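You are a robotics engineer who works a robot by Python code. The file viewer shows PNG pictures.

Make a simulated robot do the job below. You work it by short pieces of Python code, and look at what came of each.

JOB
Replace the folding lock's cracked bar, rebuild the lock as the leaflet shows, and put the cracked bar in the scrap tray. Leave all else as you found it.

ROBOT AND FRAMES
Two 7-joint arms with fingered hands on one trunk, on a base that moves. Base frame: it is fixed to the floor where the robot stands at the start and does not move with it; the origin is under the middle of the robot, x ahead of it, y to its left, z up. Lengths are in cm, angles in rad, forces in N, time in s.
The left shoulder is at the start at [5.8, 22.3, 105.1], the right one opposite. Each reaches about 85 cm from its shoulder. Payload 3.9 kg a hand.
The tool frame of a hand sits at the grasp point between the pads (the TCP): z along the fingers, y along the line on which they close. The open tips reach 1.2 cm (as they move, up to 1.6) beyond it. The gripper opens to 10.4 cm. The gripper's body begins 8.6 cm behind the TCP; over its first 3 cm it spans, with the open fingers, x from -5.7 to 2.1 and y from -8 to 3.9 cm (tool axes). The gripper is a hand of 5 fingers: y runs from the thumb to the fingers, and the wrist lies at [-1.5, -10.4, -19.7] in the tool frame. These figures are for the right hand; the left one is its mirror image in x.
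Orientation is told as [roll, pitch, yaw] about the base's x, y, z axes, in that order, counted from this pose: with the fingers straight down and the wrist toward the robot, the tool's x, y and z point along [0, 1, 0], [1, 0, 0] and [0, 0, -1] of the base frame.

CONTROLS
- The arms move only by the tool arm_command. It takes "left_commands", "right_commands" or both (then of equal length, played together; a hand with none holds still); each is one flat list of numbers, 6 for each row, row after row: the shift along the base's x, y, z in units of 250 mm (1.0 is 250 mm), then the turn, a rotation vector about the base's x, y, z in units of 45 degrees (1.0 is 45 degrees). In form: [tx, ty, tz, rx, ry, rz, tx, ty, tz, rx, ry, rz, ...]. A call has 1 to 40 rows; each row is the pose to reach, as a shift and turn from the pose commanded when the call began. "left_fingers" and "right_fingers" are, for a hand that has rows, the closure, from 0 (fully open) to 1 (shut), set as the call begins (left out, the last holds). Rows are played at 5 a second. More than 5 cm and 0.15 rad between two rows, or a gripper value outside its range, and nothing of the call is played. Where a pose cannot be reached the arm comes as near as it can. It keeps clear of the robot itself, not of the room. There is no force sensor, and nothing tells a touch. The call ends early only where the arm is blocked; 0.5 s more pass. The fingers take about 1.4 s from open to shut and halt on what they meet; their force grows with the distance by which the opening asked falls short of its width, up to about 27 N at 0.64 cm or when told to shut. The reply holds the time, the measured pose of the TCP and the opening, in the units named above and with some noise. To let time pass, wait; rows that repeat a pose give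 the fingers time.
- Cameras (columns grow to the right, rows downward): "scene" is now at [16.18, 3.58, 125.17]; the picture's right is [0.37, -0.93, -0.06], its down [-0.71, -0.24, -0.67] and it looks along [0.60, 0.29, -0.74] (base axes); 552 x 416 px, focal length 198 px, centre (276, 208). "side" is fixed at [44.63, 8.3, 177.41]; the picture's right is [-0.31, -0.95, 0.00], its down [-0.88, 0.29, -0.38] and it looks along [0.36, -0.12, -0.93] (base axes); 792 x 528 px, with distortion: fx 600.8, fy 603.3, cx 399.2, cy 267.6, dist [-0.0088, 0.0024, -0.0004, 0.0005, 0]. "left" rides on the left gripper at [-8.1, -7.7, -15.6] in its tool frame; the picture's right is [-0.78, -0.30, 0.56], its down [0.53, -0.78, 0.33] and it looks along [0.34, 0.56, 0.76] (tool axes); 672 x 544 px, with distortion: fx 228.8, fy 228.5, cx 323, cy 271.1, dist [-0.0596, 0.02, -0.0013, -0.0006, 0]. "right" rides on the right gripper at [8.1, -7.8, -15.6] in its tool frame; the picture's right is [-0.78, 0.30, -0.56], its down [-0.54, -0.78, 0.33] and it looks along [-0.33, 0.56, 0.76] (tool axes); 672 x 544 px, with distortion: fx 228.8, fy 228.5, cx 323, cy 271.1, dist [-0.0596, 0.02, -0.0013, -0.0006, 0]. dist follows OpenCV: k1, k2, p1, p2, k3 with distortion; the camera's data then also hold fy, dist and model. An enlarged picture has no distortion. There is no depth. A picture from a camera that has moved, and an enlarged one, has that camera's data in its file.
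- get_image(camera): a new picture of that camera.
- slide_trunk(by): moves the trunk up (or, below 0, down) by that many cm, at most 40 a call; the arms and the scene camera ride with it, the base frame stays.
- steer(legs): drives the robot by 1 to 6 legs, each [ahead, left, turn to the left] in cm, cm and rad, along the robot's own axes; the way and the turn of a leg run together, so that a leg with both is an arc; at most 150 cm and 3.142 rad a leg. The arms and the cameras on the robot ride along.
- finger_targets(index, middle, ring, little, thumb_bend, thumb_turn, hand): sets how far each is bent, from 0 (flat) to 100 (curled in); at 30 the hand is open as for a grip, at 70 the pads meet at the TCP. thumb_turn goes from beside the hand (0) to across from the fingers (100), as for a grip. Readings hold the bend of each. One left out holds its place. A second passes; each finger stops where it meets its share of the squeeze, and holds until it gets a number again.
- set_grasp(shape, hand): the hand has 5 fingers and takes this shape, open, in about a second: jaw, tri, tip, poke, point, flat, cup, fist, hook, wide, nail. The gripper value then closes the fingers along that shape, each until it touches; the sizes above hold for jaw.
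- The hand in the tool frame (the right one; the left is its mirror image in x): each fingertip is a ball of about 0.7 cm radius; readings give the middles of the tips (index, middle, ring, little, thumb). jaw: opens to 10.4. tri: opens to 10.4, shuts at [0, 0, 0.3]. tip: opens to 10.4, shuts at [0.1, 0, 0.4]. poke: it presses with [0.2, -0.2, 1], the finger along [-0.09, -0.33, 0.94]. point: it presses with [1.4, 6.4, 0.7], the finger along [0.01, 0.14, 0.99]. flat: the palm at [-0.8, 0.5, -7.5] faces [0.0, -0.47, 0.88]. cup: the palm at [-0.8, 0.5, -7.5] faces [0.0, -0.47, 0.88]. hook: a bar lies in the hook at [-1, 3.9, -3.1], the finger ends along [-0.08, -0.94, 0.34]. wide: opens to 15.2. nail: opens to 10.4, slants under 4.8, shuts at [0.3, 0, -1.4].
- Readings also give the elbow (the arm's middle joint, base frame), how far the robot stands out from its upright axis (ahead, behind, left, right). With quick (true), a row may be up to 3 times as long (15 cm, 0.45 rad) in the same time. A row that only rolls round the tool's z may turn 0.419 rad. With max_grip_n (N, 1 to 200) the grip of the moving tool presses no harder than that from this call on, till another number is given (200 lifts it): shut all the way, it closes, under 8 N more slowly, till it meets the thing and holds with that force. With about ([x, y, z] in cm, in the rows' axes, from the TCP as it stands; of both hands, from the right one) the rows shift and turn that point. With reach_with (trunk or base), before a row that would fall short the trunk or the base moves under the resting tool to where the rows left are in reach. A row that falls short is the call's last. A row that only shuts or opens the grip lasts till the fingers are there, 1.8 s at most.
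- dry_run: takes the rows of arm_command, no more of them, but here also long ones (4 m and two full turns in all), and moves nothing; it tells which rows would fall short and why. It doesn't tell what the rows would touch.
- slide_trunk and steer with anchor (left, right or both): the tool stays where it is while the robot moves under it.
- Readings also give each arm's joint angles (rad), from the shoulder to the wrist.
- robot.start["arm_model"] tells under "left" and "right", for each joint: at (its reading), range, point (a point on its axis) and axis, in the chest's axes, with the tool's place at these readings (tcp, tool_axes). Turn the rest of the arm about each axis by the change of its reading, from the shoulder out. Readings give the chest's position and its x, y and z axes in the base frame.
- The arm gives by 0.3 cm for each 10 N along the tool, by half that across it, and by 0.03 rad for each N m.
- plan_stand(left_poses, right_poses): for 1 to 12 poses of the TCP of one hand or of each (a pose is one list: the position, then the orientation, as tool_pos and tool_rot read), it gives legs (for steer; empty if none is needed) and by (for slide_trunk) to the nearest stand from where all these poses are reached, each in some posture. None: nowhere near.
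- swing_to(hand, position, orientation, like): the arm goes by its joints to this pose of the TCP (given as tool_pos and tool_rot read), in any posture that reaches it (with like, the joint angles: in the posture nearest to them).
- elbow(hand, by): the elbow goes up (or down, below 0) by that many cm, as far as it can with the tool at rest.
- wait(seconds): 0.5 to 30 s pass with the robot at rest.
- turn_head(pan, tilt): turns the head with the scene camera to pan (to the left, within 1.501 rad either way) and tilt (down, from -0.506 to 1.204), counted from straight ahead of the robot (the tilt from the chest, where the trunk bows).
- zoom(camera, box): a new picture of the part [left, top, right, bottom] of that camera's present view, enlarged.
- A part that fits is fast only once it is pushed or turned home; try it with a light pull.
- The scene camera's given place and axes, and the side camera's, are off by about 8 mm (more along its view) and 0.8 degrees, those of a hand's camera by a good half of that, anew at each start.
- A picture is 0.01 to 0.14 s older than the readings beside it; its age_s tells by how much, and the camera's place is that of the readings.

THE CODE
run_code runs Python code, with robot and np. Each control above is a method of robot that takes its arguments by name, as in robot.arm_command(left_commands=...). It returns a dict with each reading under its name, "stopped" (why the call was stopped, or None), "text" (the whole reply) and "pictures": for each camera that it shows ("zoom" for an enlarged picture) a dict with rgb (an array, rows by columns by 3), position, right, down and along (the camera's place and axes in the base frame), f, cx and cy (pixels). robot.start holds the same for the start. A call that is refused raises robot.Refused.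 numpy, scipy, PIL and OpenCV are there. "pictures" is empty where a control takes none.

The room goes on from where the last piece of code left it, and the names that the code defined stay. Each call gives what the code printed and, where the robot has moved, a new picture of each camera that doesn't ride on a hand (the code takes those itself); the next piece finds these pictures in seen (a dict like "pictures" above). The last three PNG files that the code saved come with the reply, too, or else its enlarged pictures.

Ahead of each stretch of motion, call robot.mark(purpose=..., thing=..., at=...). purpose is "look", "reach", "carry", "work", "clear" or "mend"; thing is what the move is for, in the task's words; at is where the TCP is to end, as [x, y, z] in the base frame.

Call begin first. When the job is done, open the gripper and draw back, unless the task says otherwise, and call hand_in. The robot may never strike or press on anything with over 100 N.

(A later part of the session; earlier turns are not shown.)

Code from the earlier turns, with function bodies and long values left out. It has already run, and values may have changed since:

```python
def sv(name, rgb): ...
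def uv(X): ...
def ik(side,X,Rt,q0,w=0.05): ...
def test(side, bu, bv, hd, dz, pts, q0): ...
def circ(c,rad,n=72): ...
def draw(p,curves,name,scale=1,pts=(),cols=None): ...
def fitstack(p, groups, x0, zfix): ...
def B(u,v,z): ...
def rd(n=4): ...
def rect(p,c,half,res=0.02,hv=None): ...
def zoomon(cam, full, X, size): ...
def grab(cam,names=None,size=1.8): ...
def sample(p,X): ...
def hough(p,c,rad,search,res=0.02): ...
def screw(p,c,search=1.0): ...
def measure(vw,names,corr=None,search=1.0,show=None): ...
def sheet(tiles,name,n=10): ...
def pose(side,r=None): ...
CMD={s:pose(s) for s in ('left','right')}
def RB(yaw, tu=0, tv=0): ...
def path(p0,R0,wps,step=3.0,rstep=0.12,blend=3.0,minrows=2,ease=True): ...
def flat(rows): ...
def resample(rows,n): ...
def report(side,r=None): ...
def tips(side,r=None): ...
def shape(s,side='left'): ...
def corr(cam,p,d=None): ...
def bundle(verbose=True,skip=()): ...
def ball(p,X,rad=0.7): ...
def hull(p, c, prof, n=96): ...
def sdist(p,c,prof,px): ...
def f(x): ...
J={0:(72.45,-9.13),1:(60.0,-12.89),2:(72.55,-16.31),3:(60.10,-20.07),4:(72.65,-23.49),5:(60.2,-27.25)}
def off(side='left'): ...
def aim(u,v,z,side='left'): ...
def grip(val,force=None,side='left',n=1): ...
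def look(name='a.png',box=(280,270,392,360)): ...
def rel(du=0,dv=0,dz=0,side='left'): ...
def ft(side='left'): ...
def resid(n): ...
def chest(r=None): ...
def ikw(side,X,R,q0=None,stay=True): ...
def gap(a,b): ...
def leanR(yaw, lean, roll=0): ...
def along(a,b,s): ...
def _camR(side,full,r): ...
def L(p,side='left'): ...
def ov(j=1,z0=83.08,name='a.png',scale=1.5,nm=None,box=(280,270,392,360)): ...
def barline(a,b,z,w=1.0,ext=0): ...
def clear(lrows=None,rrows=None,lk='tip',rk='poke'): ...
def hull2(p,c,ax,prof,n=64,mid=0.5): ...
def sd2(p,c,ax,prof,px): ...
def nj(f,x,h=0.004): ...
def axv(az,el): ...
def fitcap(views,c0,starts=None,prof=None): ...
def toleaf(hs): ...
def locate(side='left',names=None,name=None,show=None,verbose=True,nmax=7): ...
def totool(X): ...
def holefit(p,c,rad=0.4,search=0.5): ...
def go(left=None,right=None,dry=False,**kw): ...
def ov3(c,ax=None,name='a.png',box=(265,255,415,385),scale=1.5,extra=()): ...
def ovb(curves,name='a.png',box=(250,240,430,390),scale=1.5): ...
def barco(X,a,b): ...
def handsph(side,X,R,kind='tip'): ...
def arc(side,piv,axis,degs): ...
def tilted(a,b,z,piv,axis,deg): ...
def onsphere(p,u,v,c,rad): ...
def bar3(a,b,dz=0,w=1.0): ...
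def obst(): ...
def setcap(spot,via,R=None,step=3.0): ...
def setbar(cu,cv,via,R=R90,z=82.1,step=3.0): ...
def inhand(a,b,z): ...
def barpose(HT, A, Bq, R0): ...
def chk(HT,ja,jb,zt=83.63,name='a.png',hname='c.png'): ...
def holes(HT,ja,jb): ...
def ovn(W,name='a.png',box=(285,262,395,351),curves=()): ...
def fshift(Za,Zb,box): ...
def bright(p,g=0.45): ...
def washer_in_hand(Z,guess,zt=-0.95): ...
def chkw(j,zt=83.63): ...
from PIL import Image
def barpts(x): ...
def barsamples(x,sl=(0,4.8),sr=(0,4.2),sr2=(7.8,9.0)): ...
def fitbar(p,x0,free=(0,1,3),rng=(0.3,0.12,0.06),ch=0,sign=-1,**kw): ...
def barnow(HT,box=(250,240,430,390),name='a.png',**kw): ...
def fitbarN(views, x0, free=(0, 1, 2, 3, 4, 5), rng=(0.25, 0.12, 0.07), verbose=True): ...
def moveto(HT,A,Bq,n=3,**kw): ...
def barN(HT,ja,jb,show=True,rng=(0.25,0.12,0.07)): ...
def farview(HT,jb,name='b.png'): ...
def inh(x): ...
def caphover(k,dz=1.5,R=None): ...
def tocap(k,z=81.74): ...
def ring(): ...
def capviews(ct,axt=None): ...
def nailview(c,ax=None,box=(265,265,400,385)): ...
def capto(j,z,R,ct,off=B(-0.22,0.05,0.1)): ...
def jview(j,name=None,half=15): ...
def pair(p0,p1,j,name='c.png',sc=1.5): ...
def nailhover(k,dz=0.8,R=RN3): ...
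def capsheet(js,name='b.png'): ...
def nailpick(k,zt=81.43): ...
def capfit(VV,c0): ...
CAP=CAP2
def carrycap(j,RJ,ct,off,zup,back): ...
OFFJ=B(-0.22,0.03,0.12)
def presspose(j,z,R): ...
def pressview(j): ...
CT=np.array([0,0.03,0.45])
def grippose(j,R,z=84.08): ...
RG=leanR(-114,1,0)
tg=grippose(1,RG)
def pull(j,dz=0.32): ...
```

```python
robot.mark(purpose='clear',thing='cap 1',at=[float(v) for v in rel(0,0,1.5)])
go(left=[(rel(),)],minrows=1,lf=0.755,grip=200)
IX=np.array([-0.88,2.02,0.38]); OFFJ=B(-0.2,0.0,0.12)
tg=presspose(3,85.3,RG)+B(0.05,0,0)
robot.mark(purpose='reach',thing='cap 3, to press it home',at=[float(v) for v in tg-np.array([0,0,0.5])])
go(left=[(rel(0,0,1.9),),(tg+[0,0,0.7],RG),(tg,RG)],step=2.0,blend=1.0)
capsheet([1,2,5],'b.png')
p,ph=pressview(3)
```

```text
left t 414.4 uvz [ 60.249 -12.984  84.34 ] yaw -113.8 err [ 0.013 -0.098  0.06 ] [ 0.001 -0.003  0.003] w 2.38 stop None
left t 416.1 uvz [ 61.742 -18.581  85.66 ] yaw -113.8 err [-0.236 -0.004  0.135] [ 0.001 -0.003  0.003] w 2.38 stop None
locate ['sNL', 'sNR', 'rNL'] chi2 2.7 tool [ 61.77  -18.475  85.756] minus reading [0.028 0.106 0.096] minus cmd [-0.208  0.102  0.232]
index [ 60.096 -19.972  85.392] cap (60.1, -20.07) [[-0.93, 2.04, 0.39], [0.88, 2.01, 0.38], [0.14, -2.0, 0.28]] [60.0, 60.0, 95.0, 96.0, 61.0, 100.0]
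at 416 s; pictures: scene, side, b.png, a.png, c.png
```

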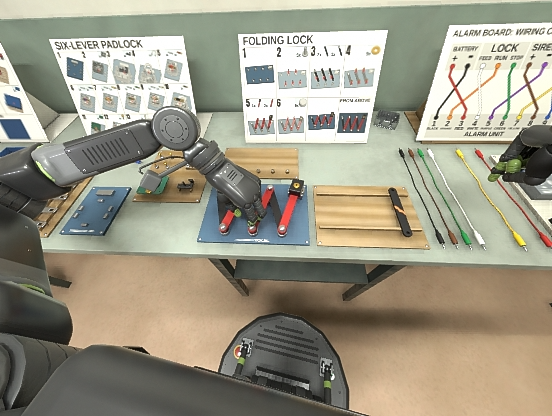

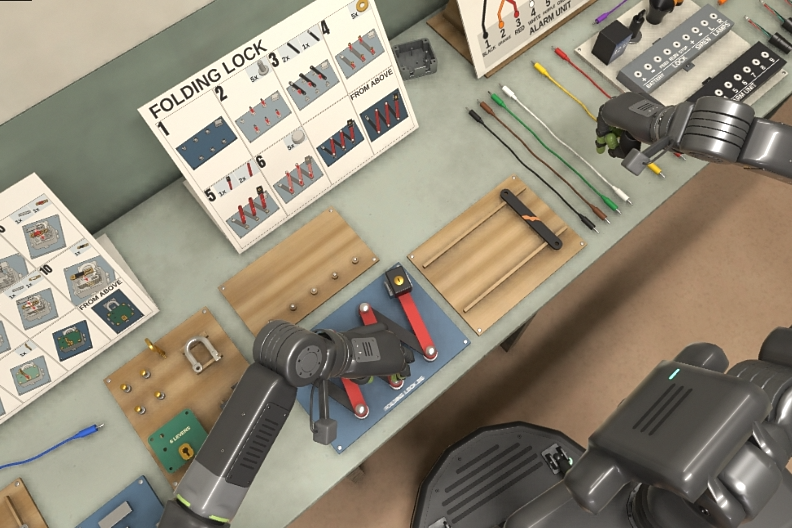

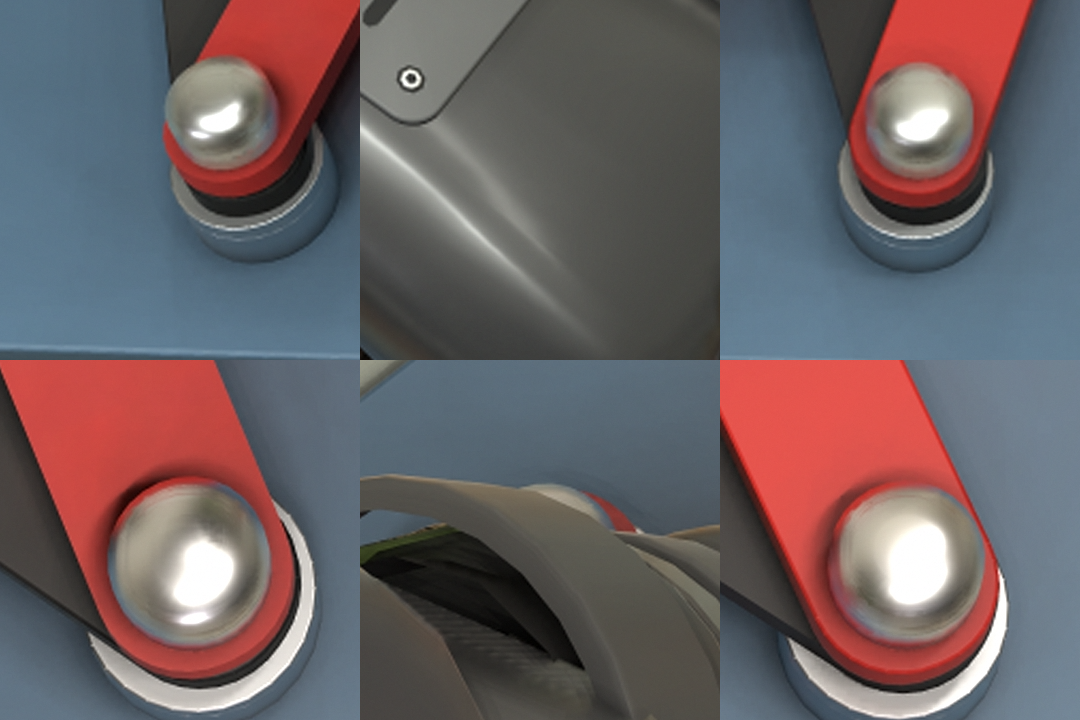

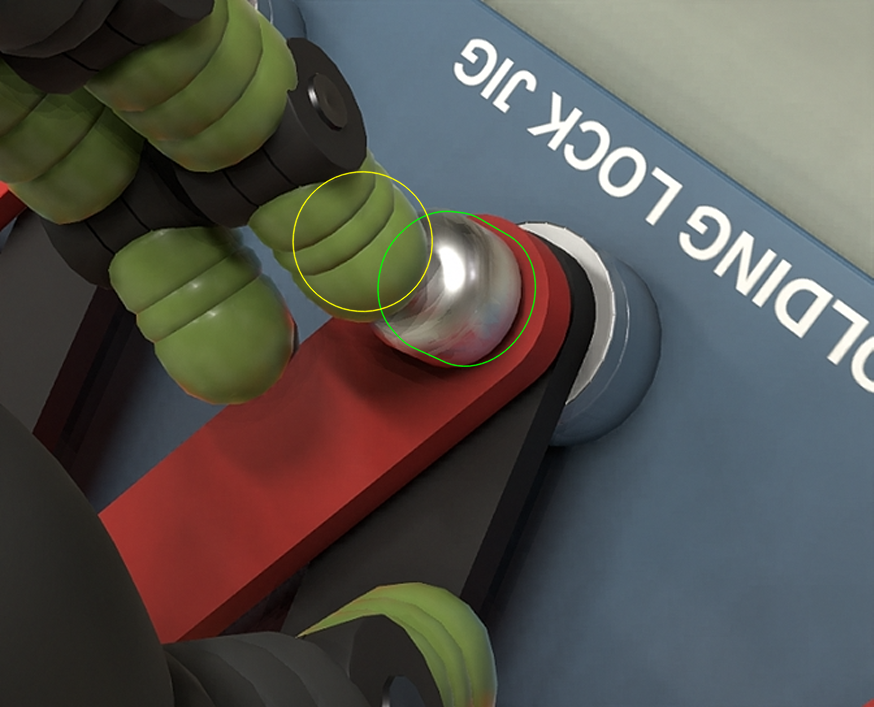

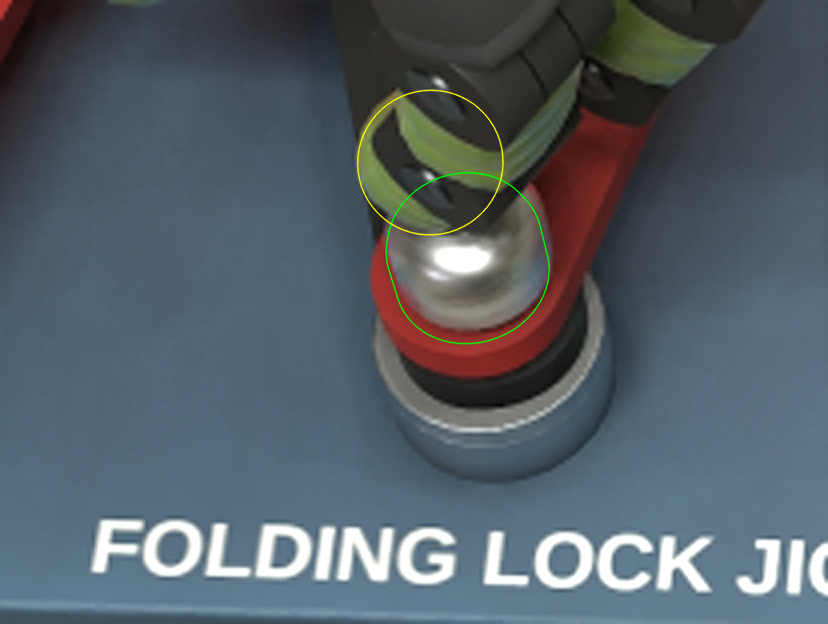

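```python
robot.mark(purpose='work',thing='press cap 3 home',at=[float(v) for v in rel(0.03,-0.15,-0.6)])
pb=p
go(left=[(rel(0.03,-0.15,-0.3),),(rel(0.03,-0.15,-1.13),)],minrows=4,blend=0.1)
p,ph=pressview(3); sv('b.png',np.hstack([pb['rgb'],p['rgb']]))
```

```text
left t 417.3 uvz [ 61.77  -19.095  85.25 ] yaw -113.8 err [-0.238 -0.368  0.855] [-0.011 -0.003  0.004] w 2.44 stop None
locate ['sNL', 'sNR', 'rNL'] chi2 0.8 tool [ 61.7   -18.895  85.227] minus reading [-0.07   0.2   -0.023] minus cmd [-0.308 -0.168  0.833]
index [ 60.167 -20.216  84.953] cap (60.1, -20.07) [[-0.87, 1.82, 0.32], [0.88, 2.01, 0.38], [0.14, -2.0, 0.28]] [62.0, 60.0, 95.0, 96.0, 61.0, 100.0]
at 417 s; pictures: scene, side, a.png, c.png, b.png
```

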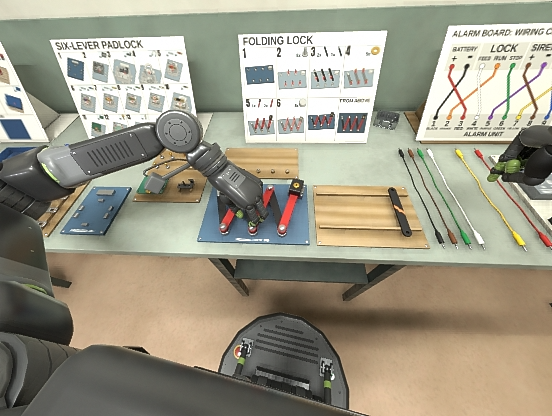

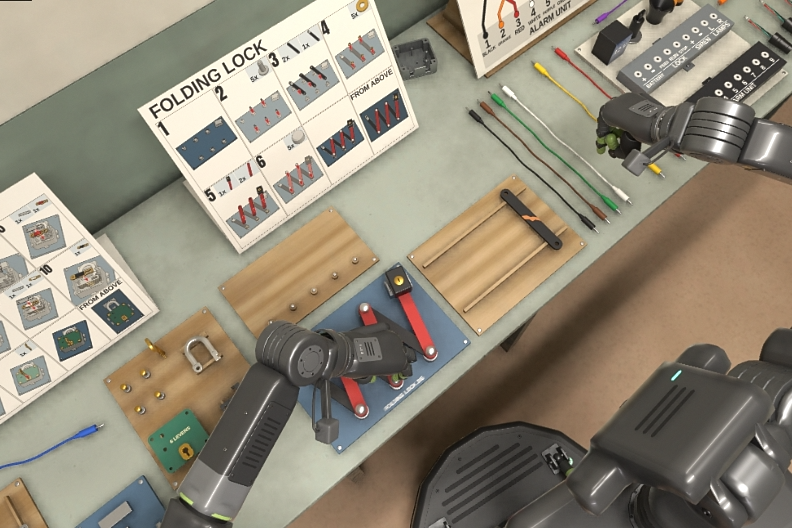

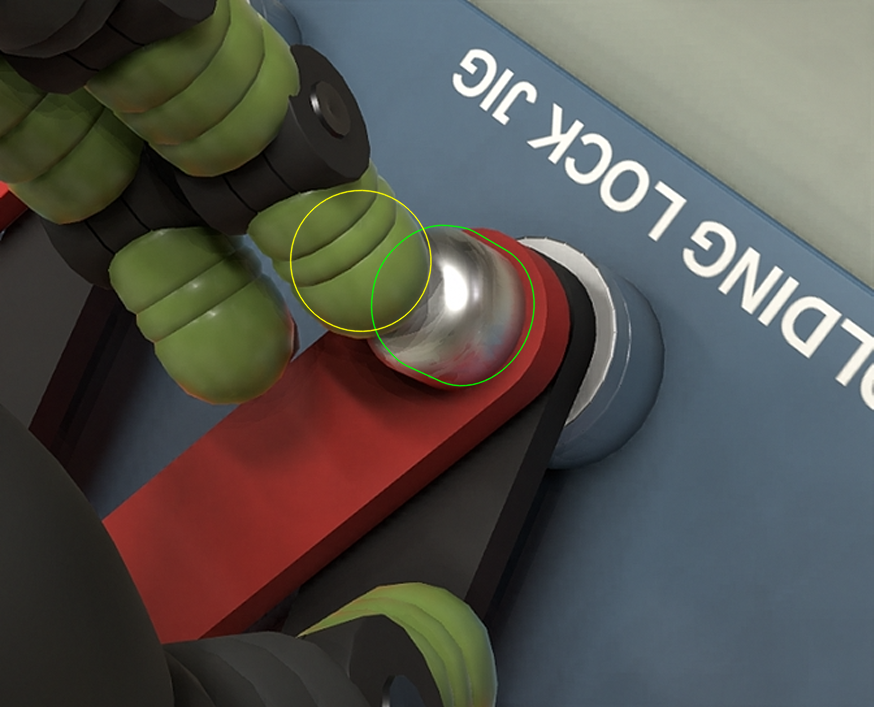

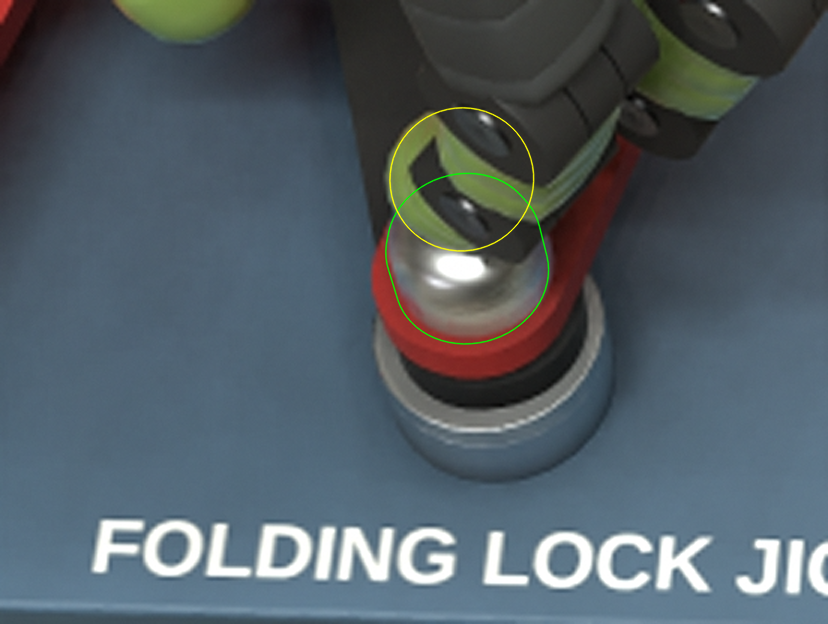

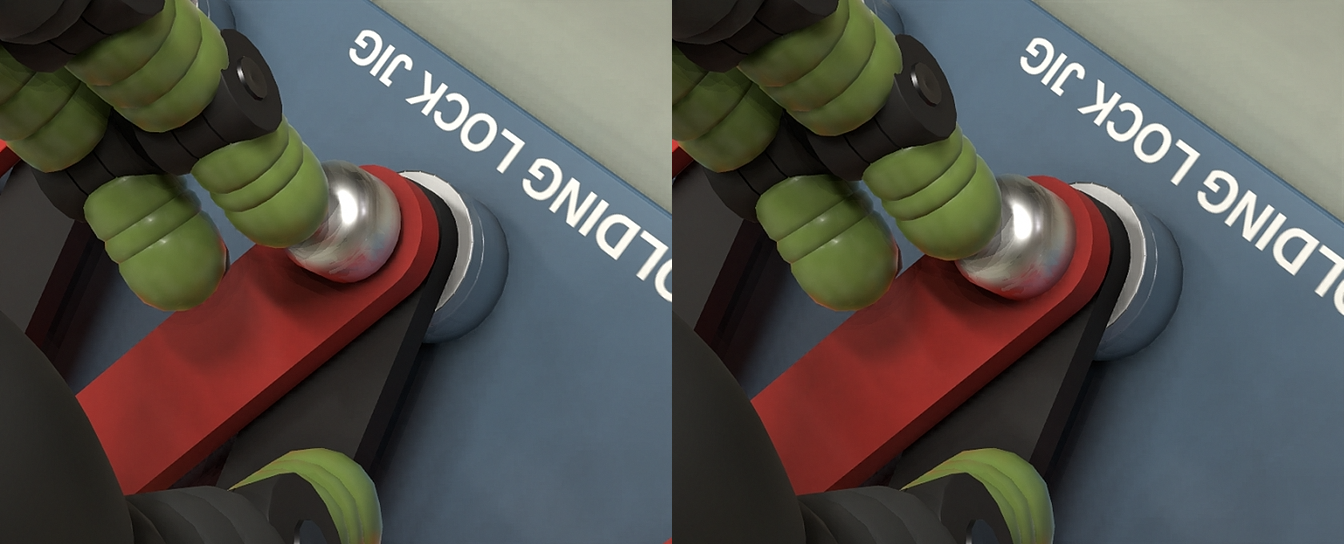

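```python
def pull(j,dz=0.3,g=7):
    go(left=[(rel(),)],minrows=2,lf=0.93,grip=g); ring(); X0=locate()[0]; p0=jview(j); h0=L(look('a.png',(295,285,385,360)))
    go(left=[(rel(0,0,dz),)],minrows=2); ring(); X1=locate()[0]; p1=jview(j); h1=L(look('a.png',(295,285,385,360))); print('rise',(X1-X0)[2])
    pair(p0,p1,j); ims=[]
    o=J[j+1] if j in(1,3) else J[j-1]
    for q in (h0,h1): draw(q,[hull2(q,B(*J[j],83.58),[0,0,1],CAP),barline(J[j],o,83.08)],'a.png',1.0); ims.append(np.array(Image.open('a.png')))
    sv('a.png',np.hstack(ims)); return p0,p1
tg=grippose(3,RG,84.02)+B(0.04,-0.03,0)
robot.mark(purpose='work',thing='light pull on cap 3',at=[float(v) for v in tg+np.array([0,0,0.3])])
go(left=[(rel(0,0,1.2),),(tg+[0,0,1.8],RG),(tg,RG)],step=1.3,rstep=0.1,blend=0.6)
Xt,Rt=locate(); e=uv(Xt+Rt@CT)[:2]-np.array(J[3]); print(e)
if np.abs(e).max()<0.25: p0,p1=pull(3)
```

```text
left t 418.9 uvz [ 60.305 -20.203  84.04 ] yaw -113.8 err [-0.05  -0.138  0.14 ] [ 0.003 -0.004  0.003] w 2.42 stop None
locate ['sNL'] chi2 0.5 tool [ 60.233 -20.098  84.04 ] minus reading [-0.072  0.106  0.   ] minus cmd [-0.122 -0.032  0.14 ]
[ 0.119 -0.063]
left t 420.4 uvz [ 60.321 -20.134  84.31 ] yaw -113.8 err [-0.034 -0.069  0.41 ] [ 0.003 -0.006  0.003] w 1.07 stop None
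tips [[-0.73, 0.91, 0.29], [0.79, 0.97, 0.17], [-0.04, -0.69, 0.07]] ring [0.06 0.3 ] 0.99
locate ['sNL', 'sNR', 'rNL'] chi2 6.1 tool [ 60.247 -20.064  84.229] minus reading [-0.074  0.071 -0.081] minus cmd [-0.109  0.002  0.329]
left t 421.4 uvz [ 60.271 -20.18   84.41 ] yaw -113.8 err [-0.084 -0.114  0.21 ] [ 0.003 -0.004  0.003] w 0.66 stop None
tips [[-0.81, 1.06, 0.42], [0.79, 0.96, 0.25], [-0.06, -0.7, 0.21]] ring [-0.05  0.34] 1.04
locate ['sNL', 'sNR'] chi2 2.3 tool [ 60.245 -20.029  84.379] minus reading [-0.027  0.151 -0.031] minus cmd [-0.111  0.037  0.179]
rise 0.14964483494968306
at 421 s; pictures: scene, side, e.png, c.png, a.png
```

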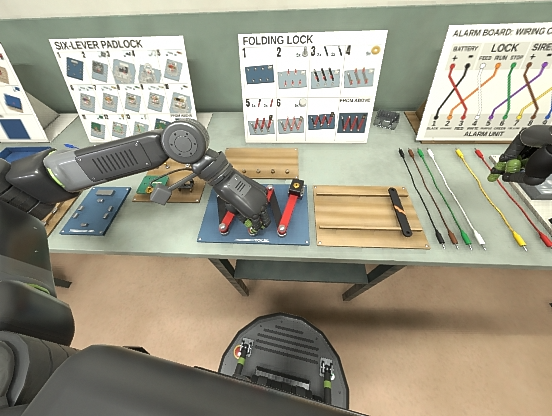

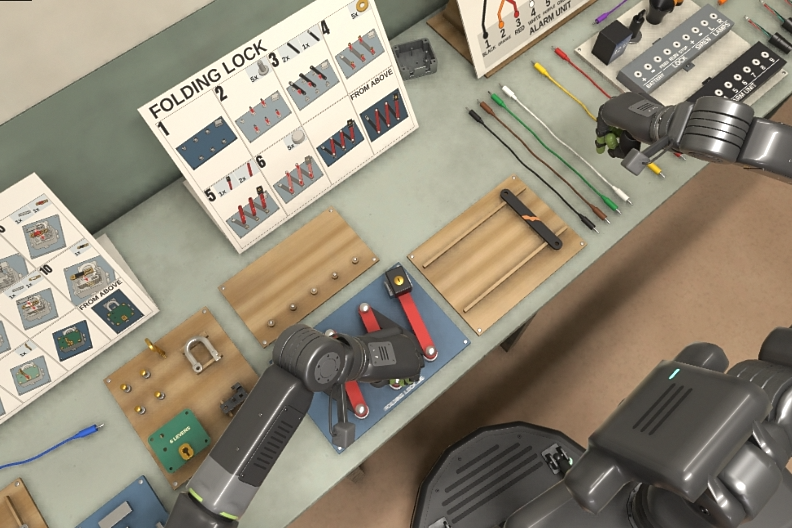

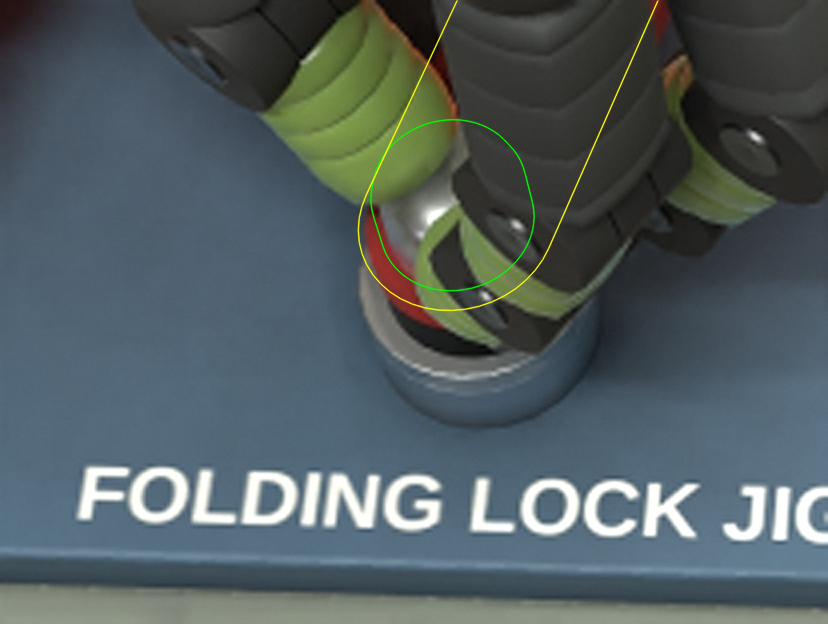

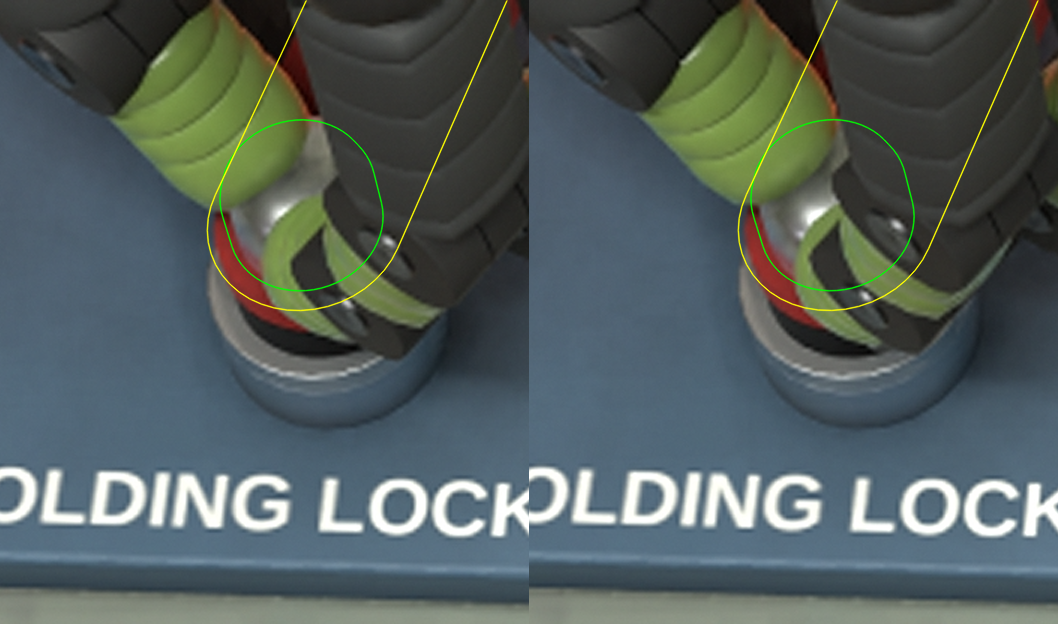

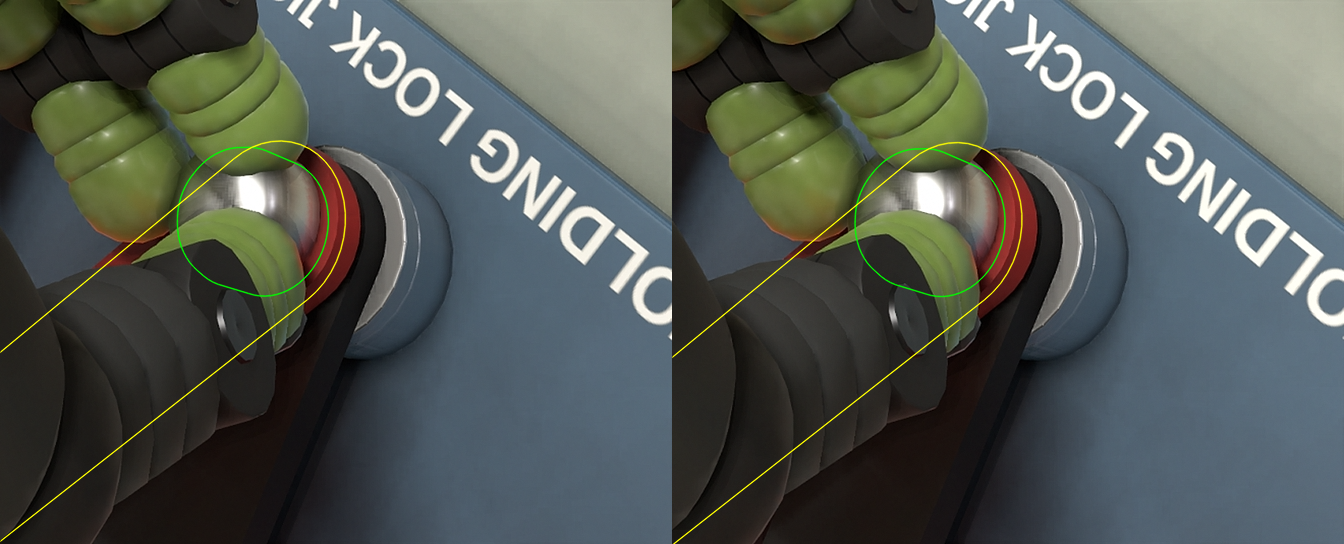

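```python
robot.mark(purpose='clear',thing='cap 3',at=[float(v) for v in rel(0,0,1.5)])
RP=leanR(-104,1,0); tg=presspose(4,85.3,RP)+B(0.03,0.0,0)
rows=path(*CMD['left'],[(rel(0,0,1.9),),(tg+B(-1,0.2,0.9),RP),(tg,RP)],step=2.4,blend=1.2)
go(left=[(rel(0,0,0.1),)],minrows=2,lf=0.755,grip=200)
robot.mark(purpose='reach',thing='cap 4, to press it home',at=[float(v) for v in tg-np.array([0,0,0.5])])
go(left=[(rel(0,0,1.8),),(tg+B(-1,0.2,0.9),RP),(tg,RP)],step=2.4,blend=1.2)
capsheet([1,3,5],'b.png')
p,ph=pressview(4)
```

```text
left t 423.2 uvz [ 60.251 -20.204  84.43 ] yaw -113.8 err [-0.104 -0.139  0.13 ] [ 0.003 -0.004  0.003] w 2.5 stop None
left t 425.5 uvz [ 74.138 -21.839  85.66 ] yaw -103.9 err [-0.086 -0.102  0.135] [ 0.004 -0.002  0.002] w 2.5 stop None
locate ['sNR', 'rNL'] chi2 0.3 tool [ 74.025 -21.788  85.556] minus reading [-0.113  0.051 -0.104] minus cmd [-0.199 -0.052  0.031]
index [ 72.722 -23.428  85.18 ] cap (72.65, -23.49) [[-0.87, 1.9, 0.4], [0.77, 1.86, 0.41], [-0.01, -2.01, 0.31]] [60.0, 61.0, 95.0, 96.0, 60.0, 100.0]
at 425 s; pictures: scene, side, b.png, a.png, c.png
```

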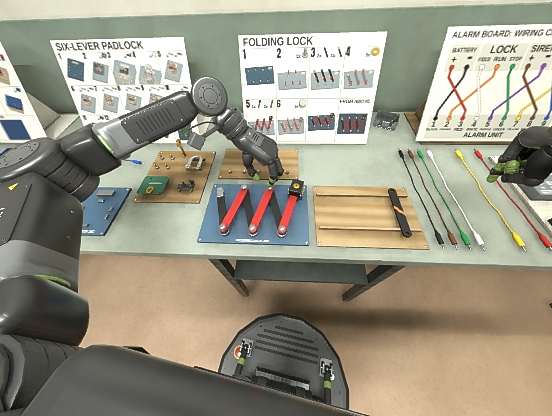

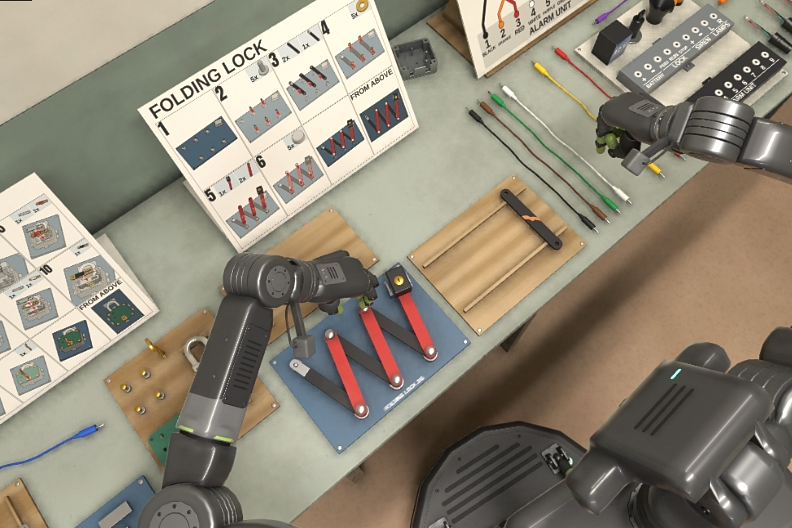

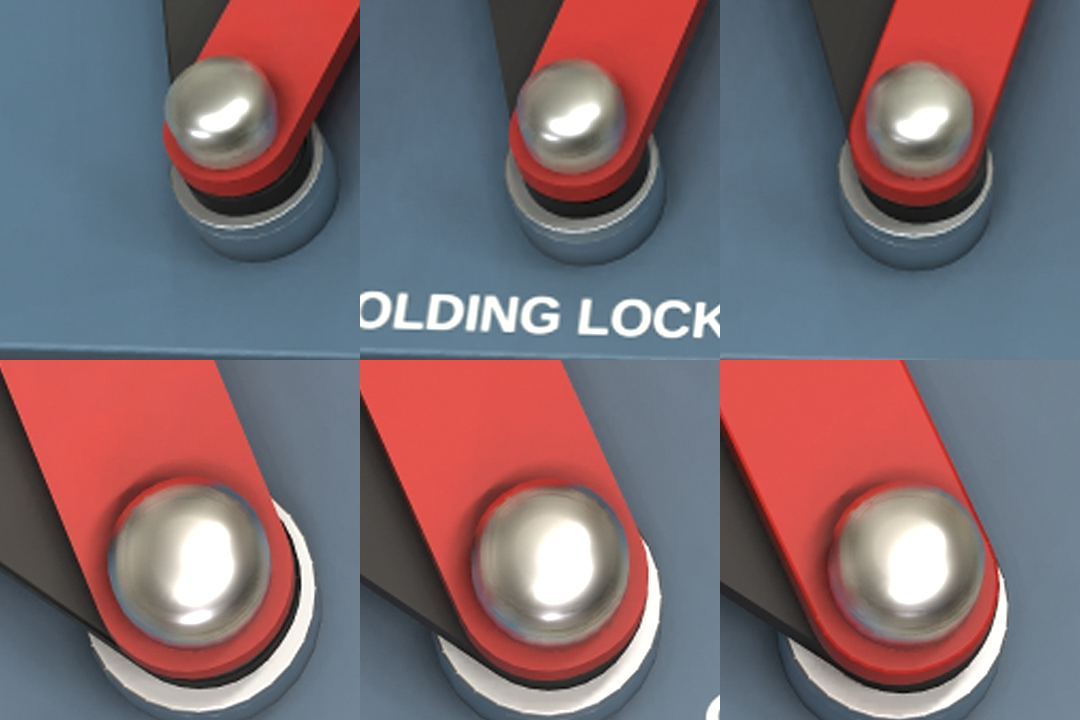

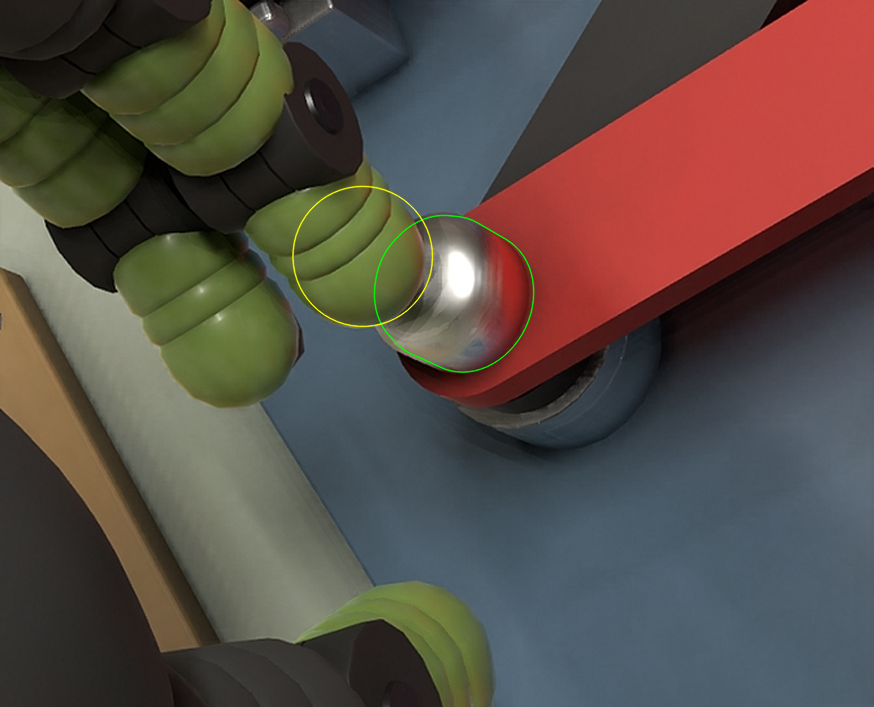

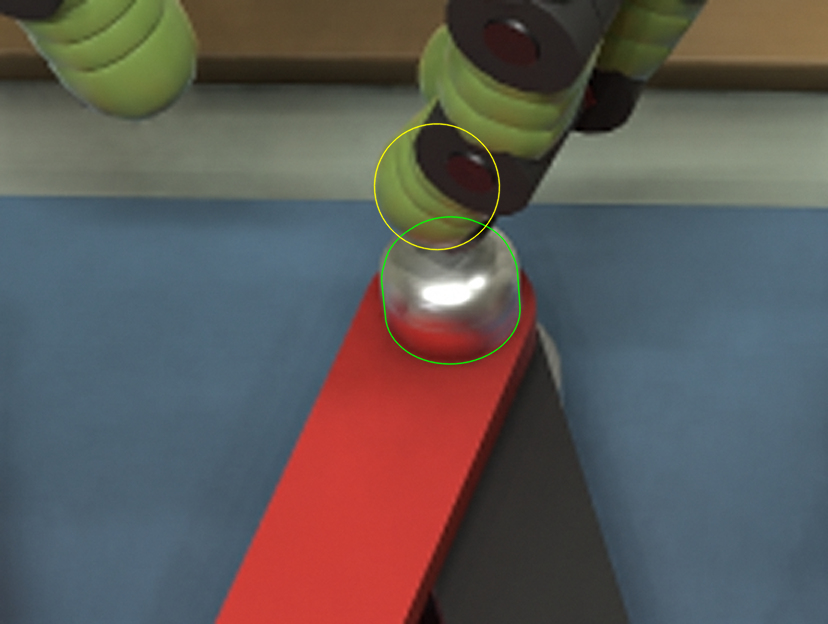

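```python
robot.mark(purpose='work',thing='press cap 4 home',at=[float(v) for v in rel(-0.05,-0.03,-0.4)])
go(left=[(rel(-0.05,-0.03,-1.0),)],minrows=3)
p4,ph4=pressview(4)
tg=presspose(2,85.3,RP)+B(0.03,0.0,0)
robot.mark(purpose='reach',thing='cap 2, to press it home',at=[float(v) for v in tg-np.array([0,0,0.5])])
go(left=[(rel(0,0,1.7),),(tg+B(0,-0.3,0.7),RP),(tg,RP)],step=2.0,blend=1.0)
p,ph=pressview(2); sv('b.png',np.hstack([p4['rgb'],p['rgb']]))
```

```text
left t 426.6 uvz [ 73.979 -22.142  85.31 ] yaw -103.8 err [-0.196 -0.375  0.785] [-0.005 -0.006  0.004] w 2.55 stop None
locate ['sNR', 'rNL'] chi2 1.6 tool [ 73.998 -22.026  85.222] minus reading [ 0.02   0.116 -0.088] minus cmd [-0.176 -0.259  0.697]
index [ 72.636 -23.591  84.964] cap (72.65, -23.49) [[-0.95, 1.84, 0.29], [0.77, 1.86, 0.41], [-0.01, -2.01, 0.31]] [62.0, 61.0, 95.0, 96.0, 60.0, 100.0]
left t 428.5 uvz [ 73.915 -14.802  85.6  ] yaw -103.8 err [-0.209 -0.245  0.075] [ 0.003 -0.006  0.003] w 2.5 stop None
locate ['sFL', 'sNL', 'bNL', 'bFL', 'sNR', 'rNL'] chi2 1.8 tool [ 73.826 -14.669  85.595] minus reading [-0.089  0.133 -0.005] minus cmd [-0.299 -0.112  0.071]
index [ 72.429 -16.411  85.231] cap (72.55, -16.31) [[-0.94, 2.02, 0.39], [0.77, 1.86, 0.41], [-0.06, -2.11, 0.32]] [60.0, 61.0, 95.0, 96.0, 60.0, 100.0]
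at 428 s; pictures: scene, side, a.png, c.png, b.png
```

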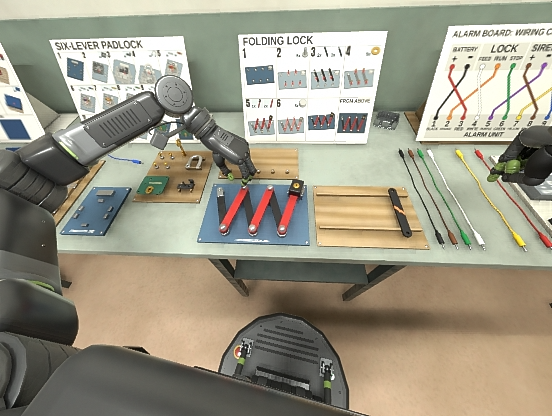

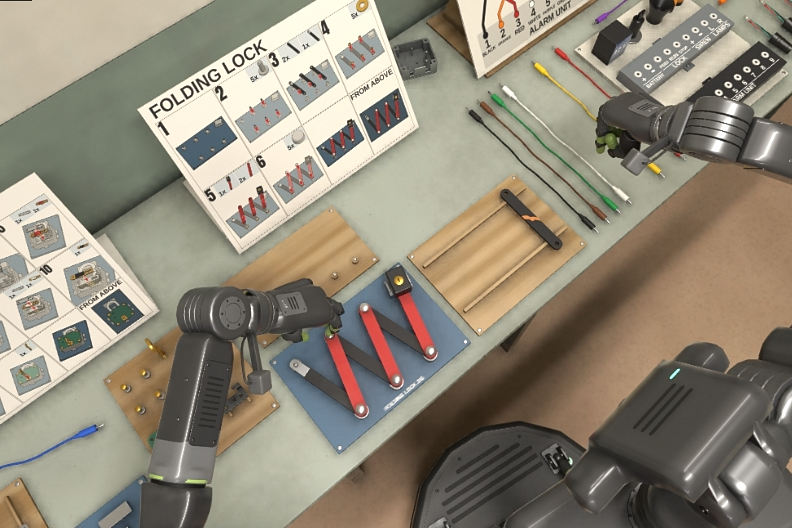

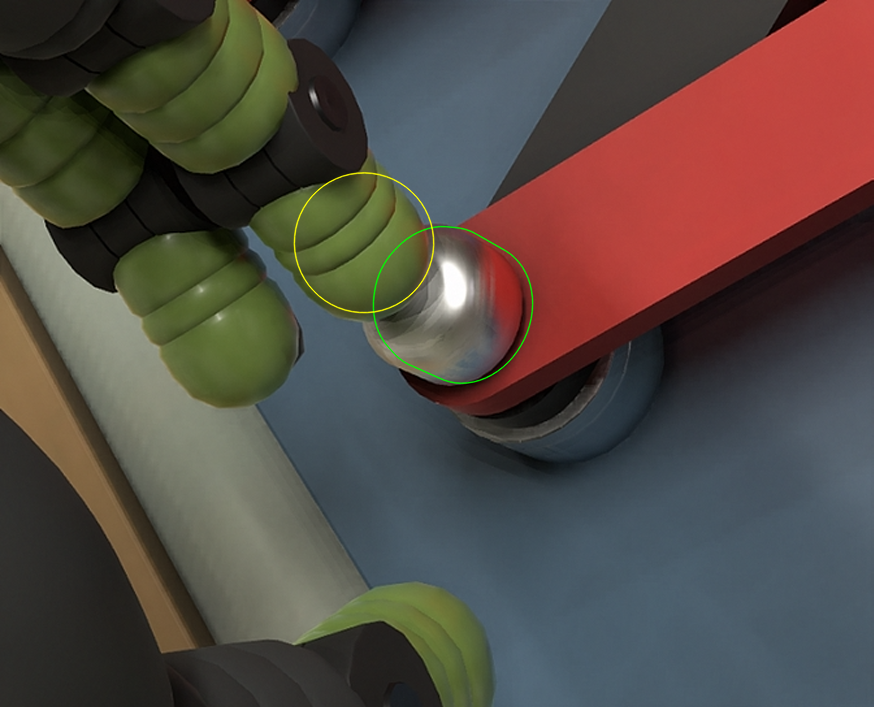

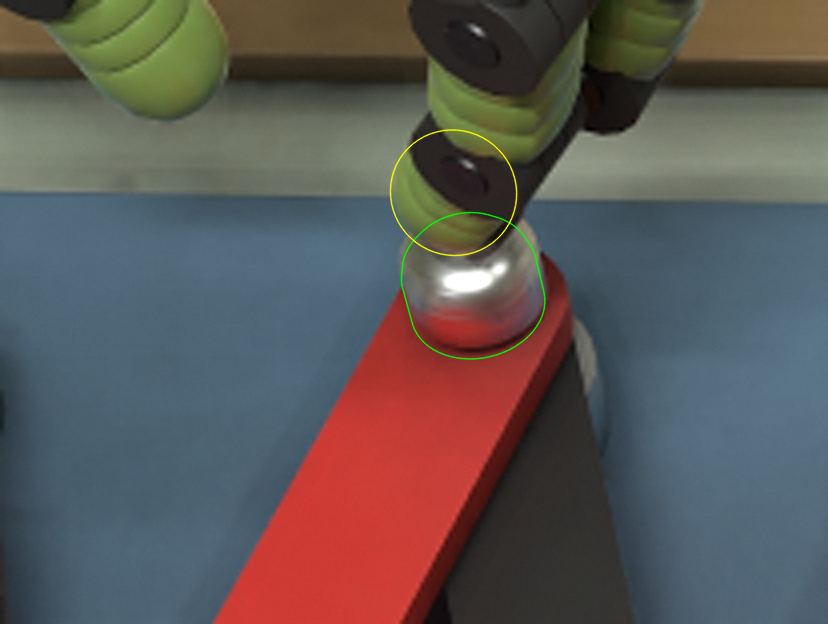

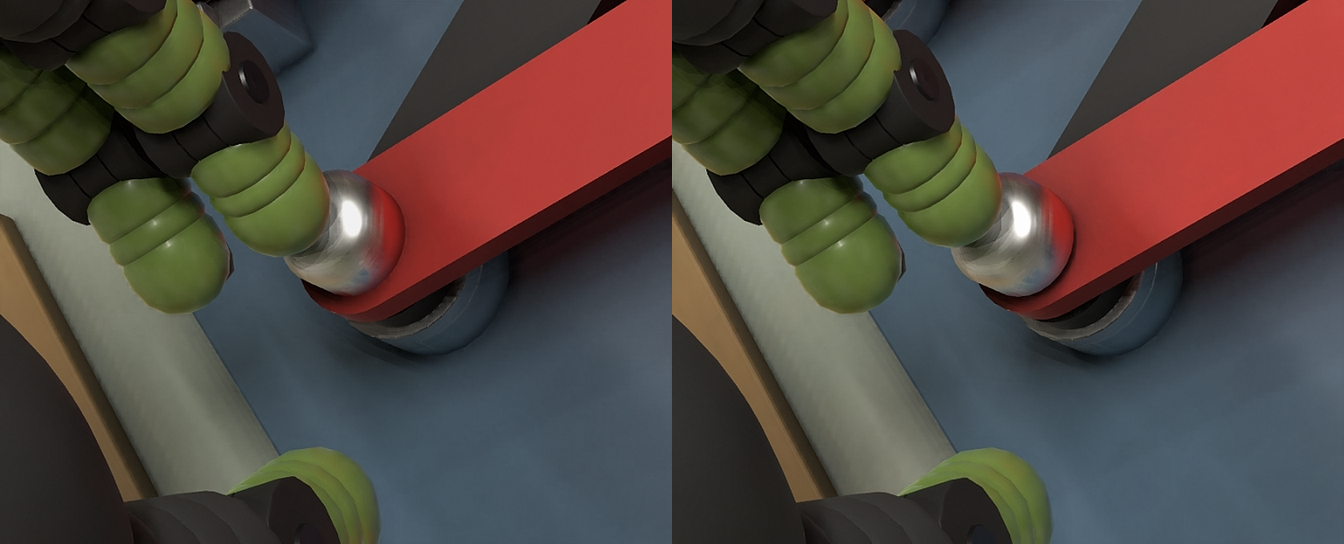

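```python
robot.mark(purpose='work',thing='press cap 2 home',at=[float(v) for v in rel(0.14,0.14,-0.4)])
pb=p
go(left=[(rel(0.14,0.14,-0.2),),(rel(0.14,0.14,-1.03),)],minrows=4,blend=0.1)
p,ph=pressview(2); sv('b.png',np.hstack([pb['rgb'],p['rgb']]))
```

```text
left t 429.5 uvz [ 74.141 -14.771  85.24 ] yaw -103.8 err [-0.123 -0.354  0.745] [-0.006 -0.006  0.004] w 2.53 stop None
dropped rFL
locate ['sFL', 'sNL', 'bNL', 'bFL', 'sNR'] chi2 3.6 tool [ 73.998 -14.607  85.079] minus reading [-0.143  0.164 -0.161] minus cmd [-0.266 -0.19   0.584]
index [ 72.602 -16.353  84.733] cap (72.55, -16.31) [[-0.94, 2.02, 0.39], [0.77, 1.86, 0.41], [-0.06, -2.11, 0.32]] [60.0, 61.0, 95.0, 96.0, 60.0, 100.0]
at 430 s; pictures: scene, side, a.png, c.png, b.png
```

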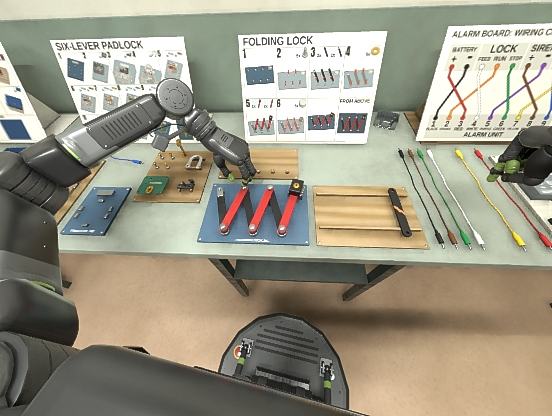

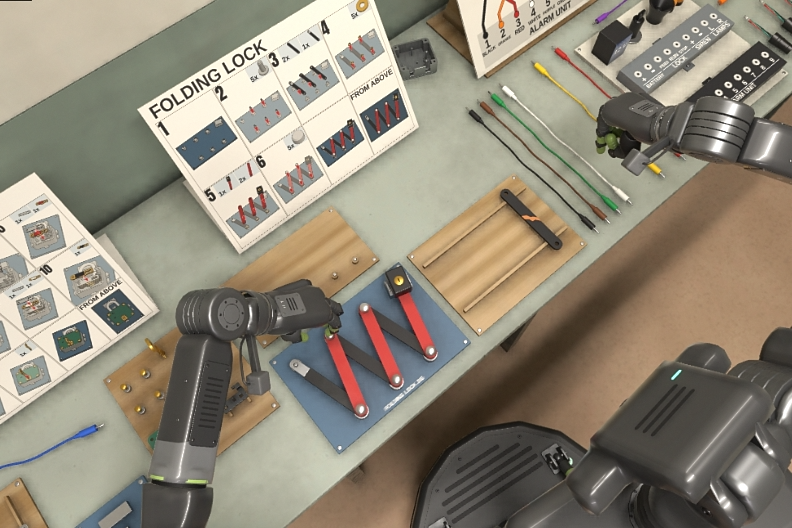

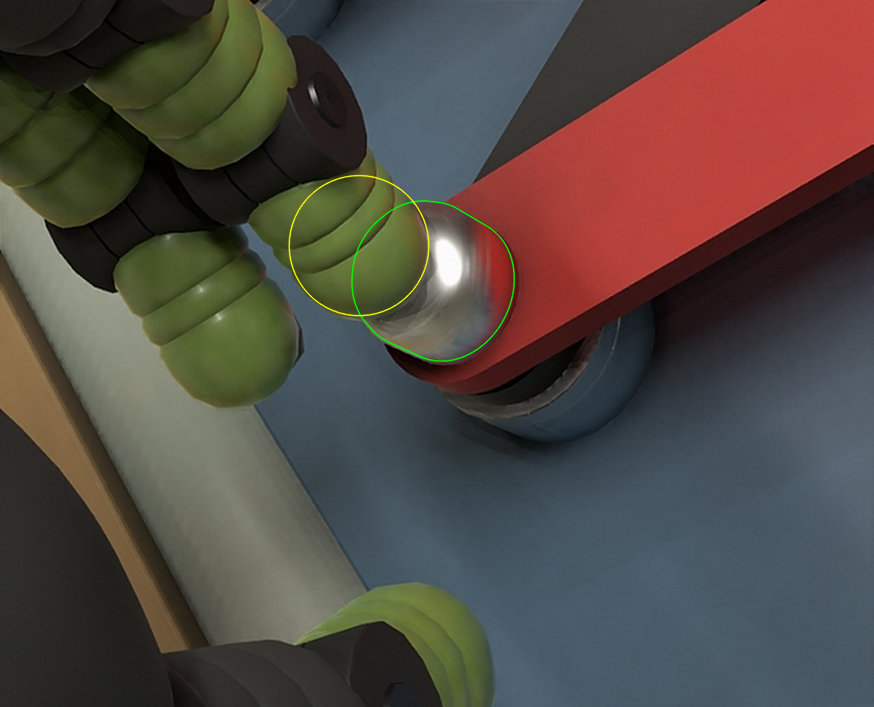

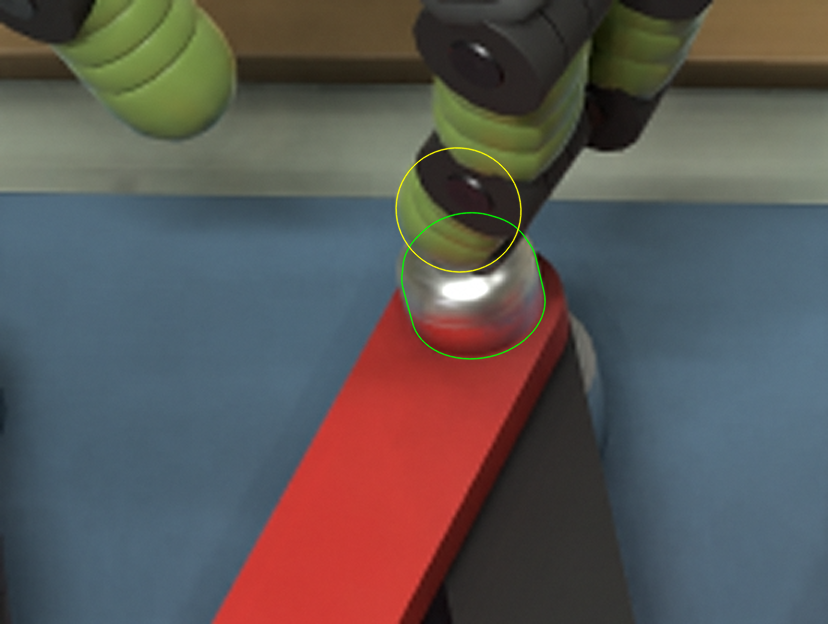

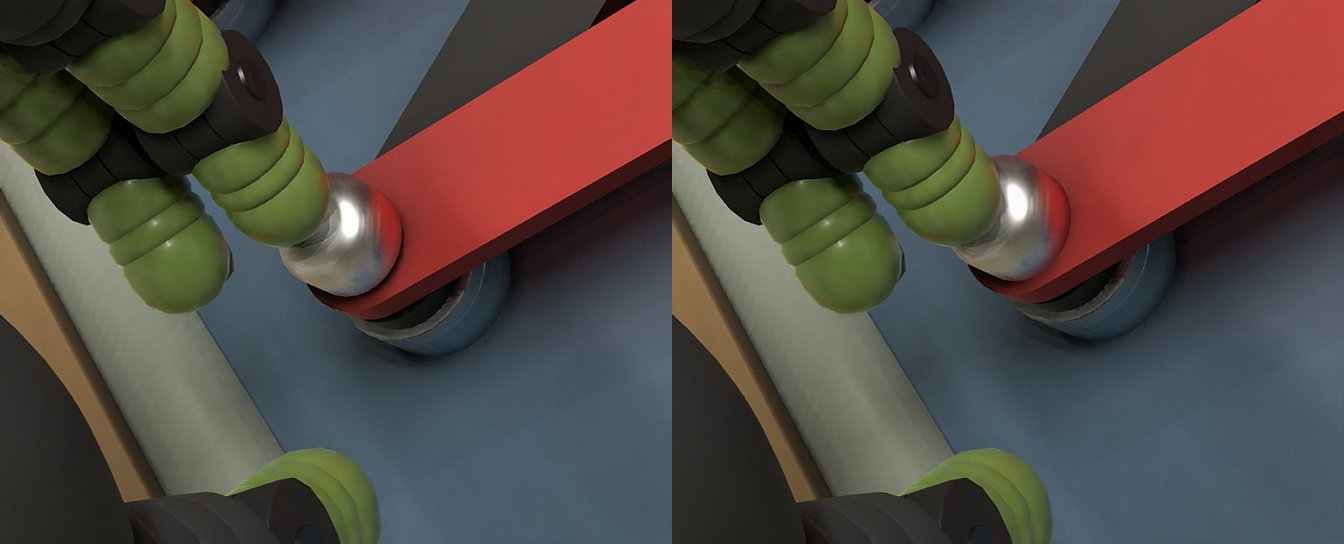

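```python
def barmid(ja,jb,z,s=6.2):
    a=B(*J[ja],z); b=B(*J[jb],z); return a+(b-a)/np.linalg.norm(b-a)*s
RQ=leanR(-105.2,1.5,0); OFFJ=B(-0.24,-0.05,0.1); tg=barmid(1,2,84.3)-OFFJ
robot.mark(purpose='reach',thing='red bar 1, to check caps 1 and 2',at=[float(v) for v in barmid(1,2,83.17)])
go(left=[(rel(0,0,1.5),),(tg+B(0.8,0,1.5),RQ),(tg,RQ)],step=2.0,blend=1.0)
Z,tp=ovb([barline(J[1],J[2],83.08)]); print(barco(tp[[0,1,4]],J[1],J[2]).round(2))
capsheet([2,4,5],'b.png')
```

```text
left t 431.9 uvz [ 66.022 -14.546  84.16 ] yaw -105.0 err [-0.2   -0.076 -0.04 ] [ 0.006 -0.007  0.004] w 2.43 stop None
locate ['sNL', 'sFL', 'bNL', 'sNR', 'rNL'] chi2 2.0 tool [ 66.05  -14.388  84.26 ] minus reading [0.027 0.158 0.1  ] minus cmd [-0.172  0.082  0.06 ]
index [ 64.708 -15.975  83.874] middle [ 66.315 -16.393  83.898] thumb [ 66.537 -12.343  83.892]
[[ 5.35 -1.74 83.87]
 [ 7.01 -1.72 83.9 ]
 [ 6.16  2.25 83.89]]
at 432 s; pictures: scene, side, a.png, e.png, b.png
```

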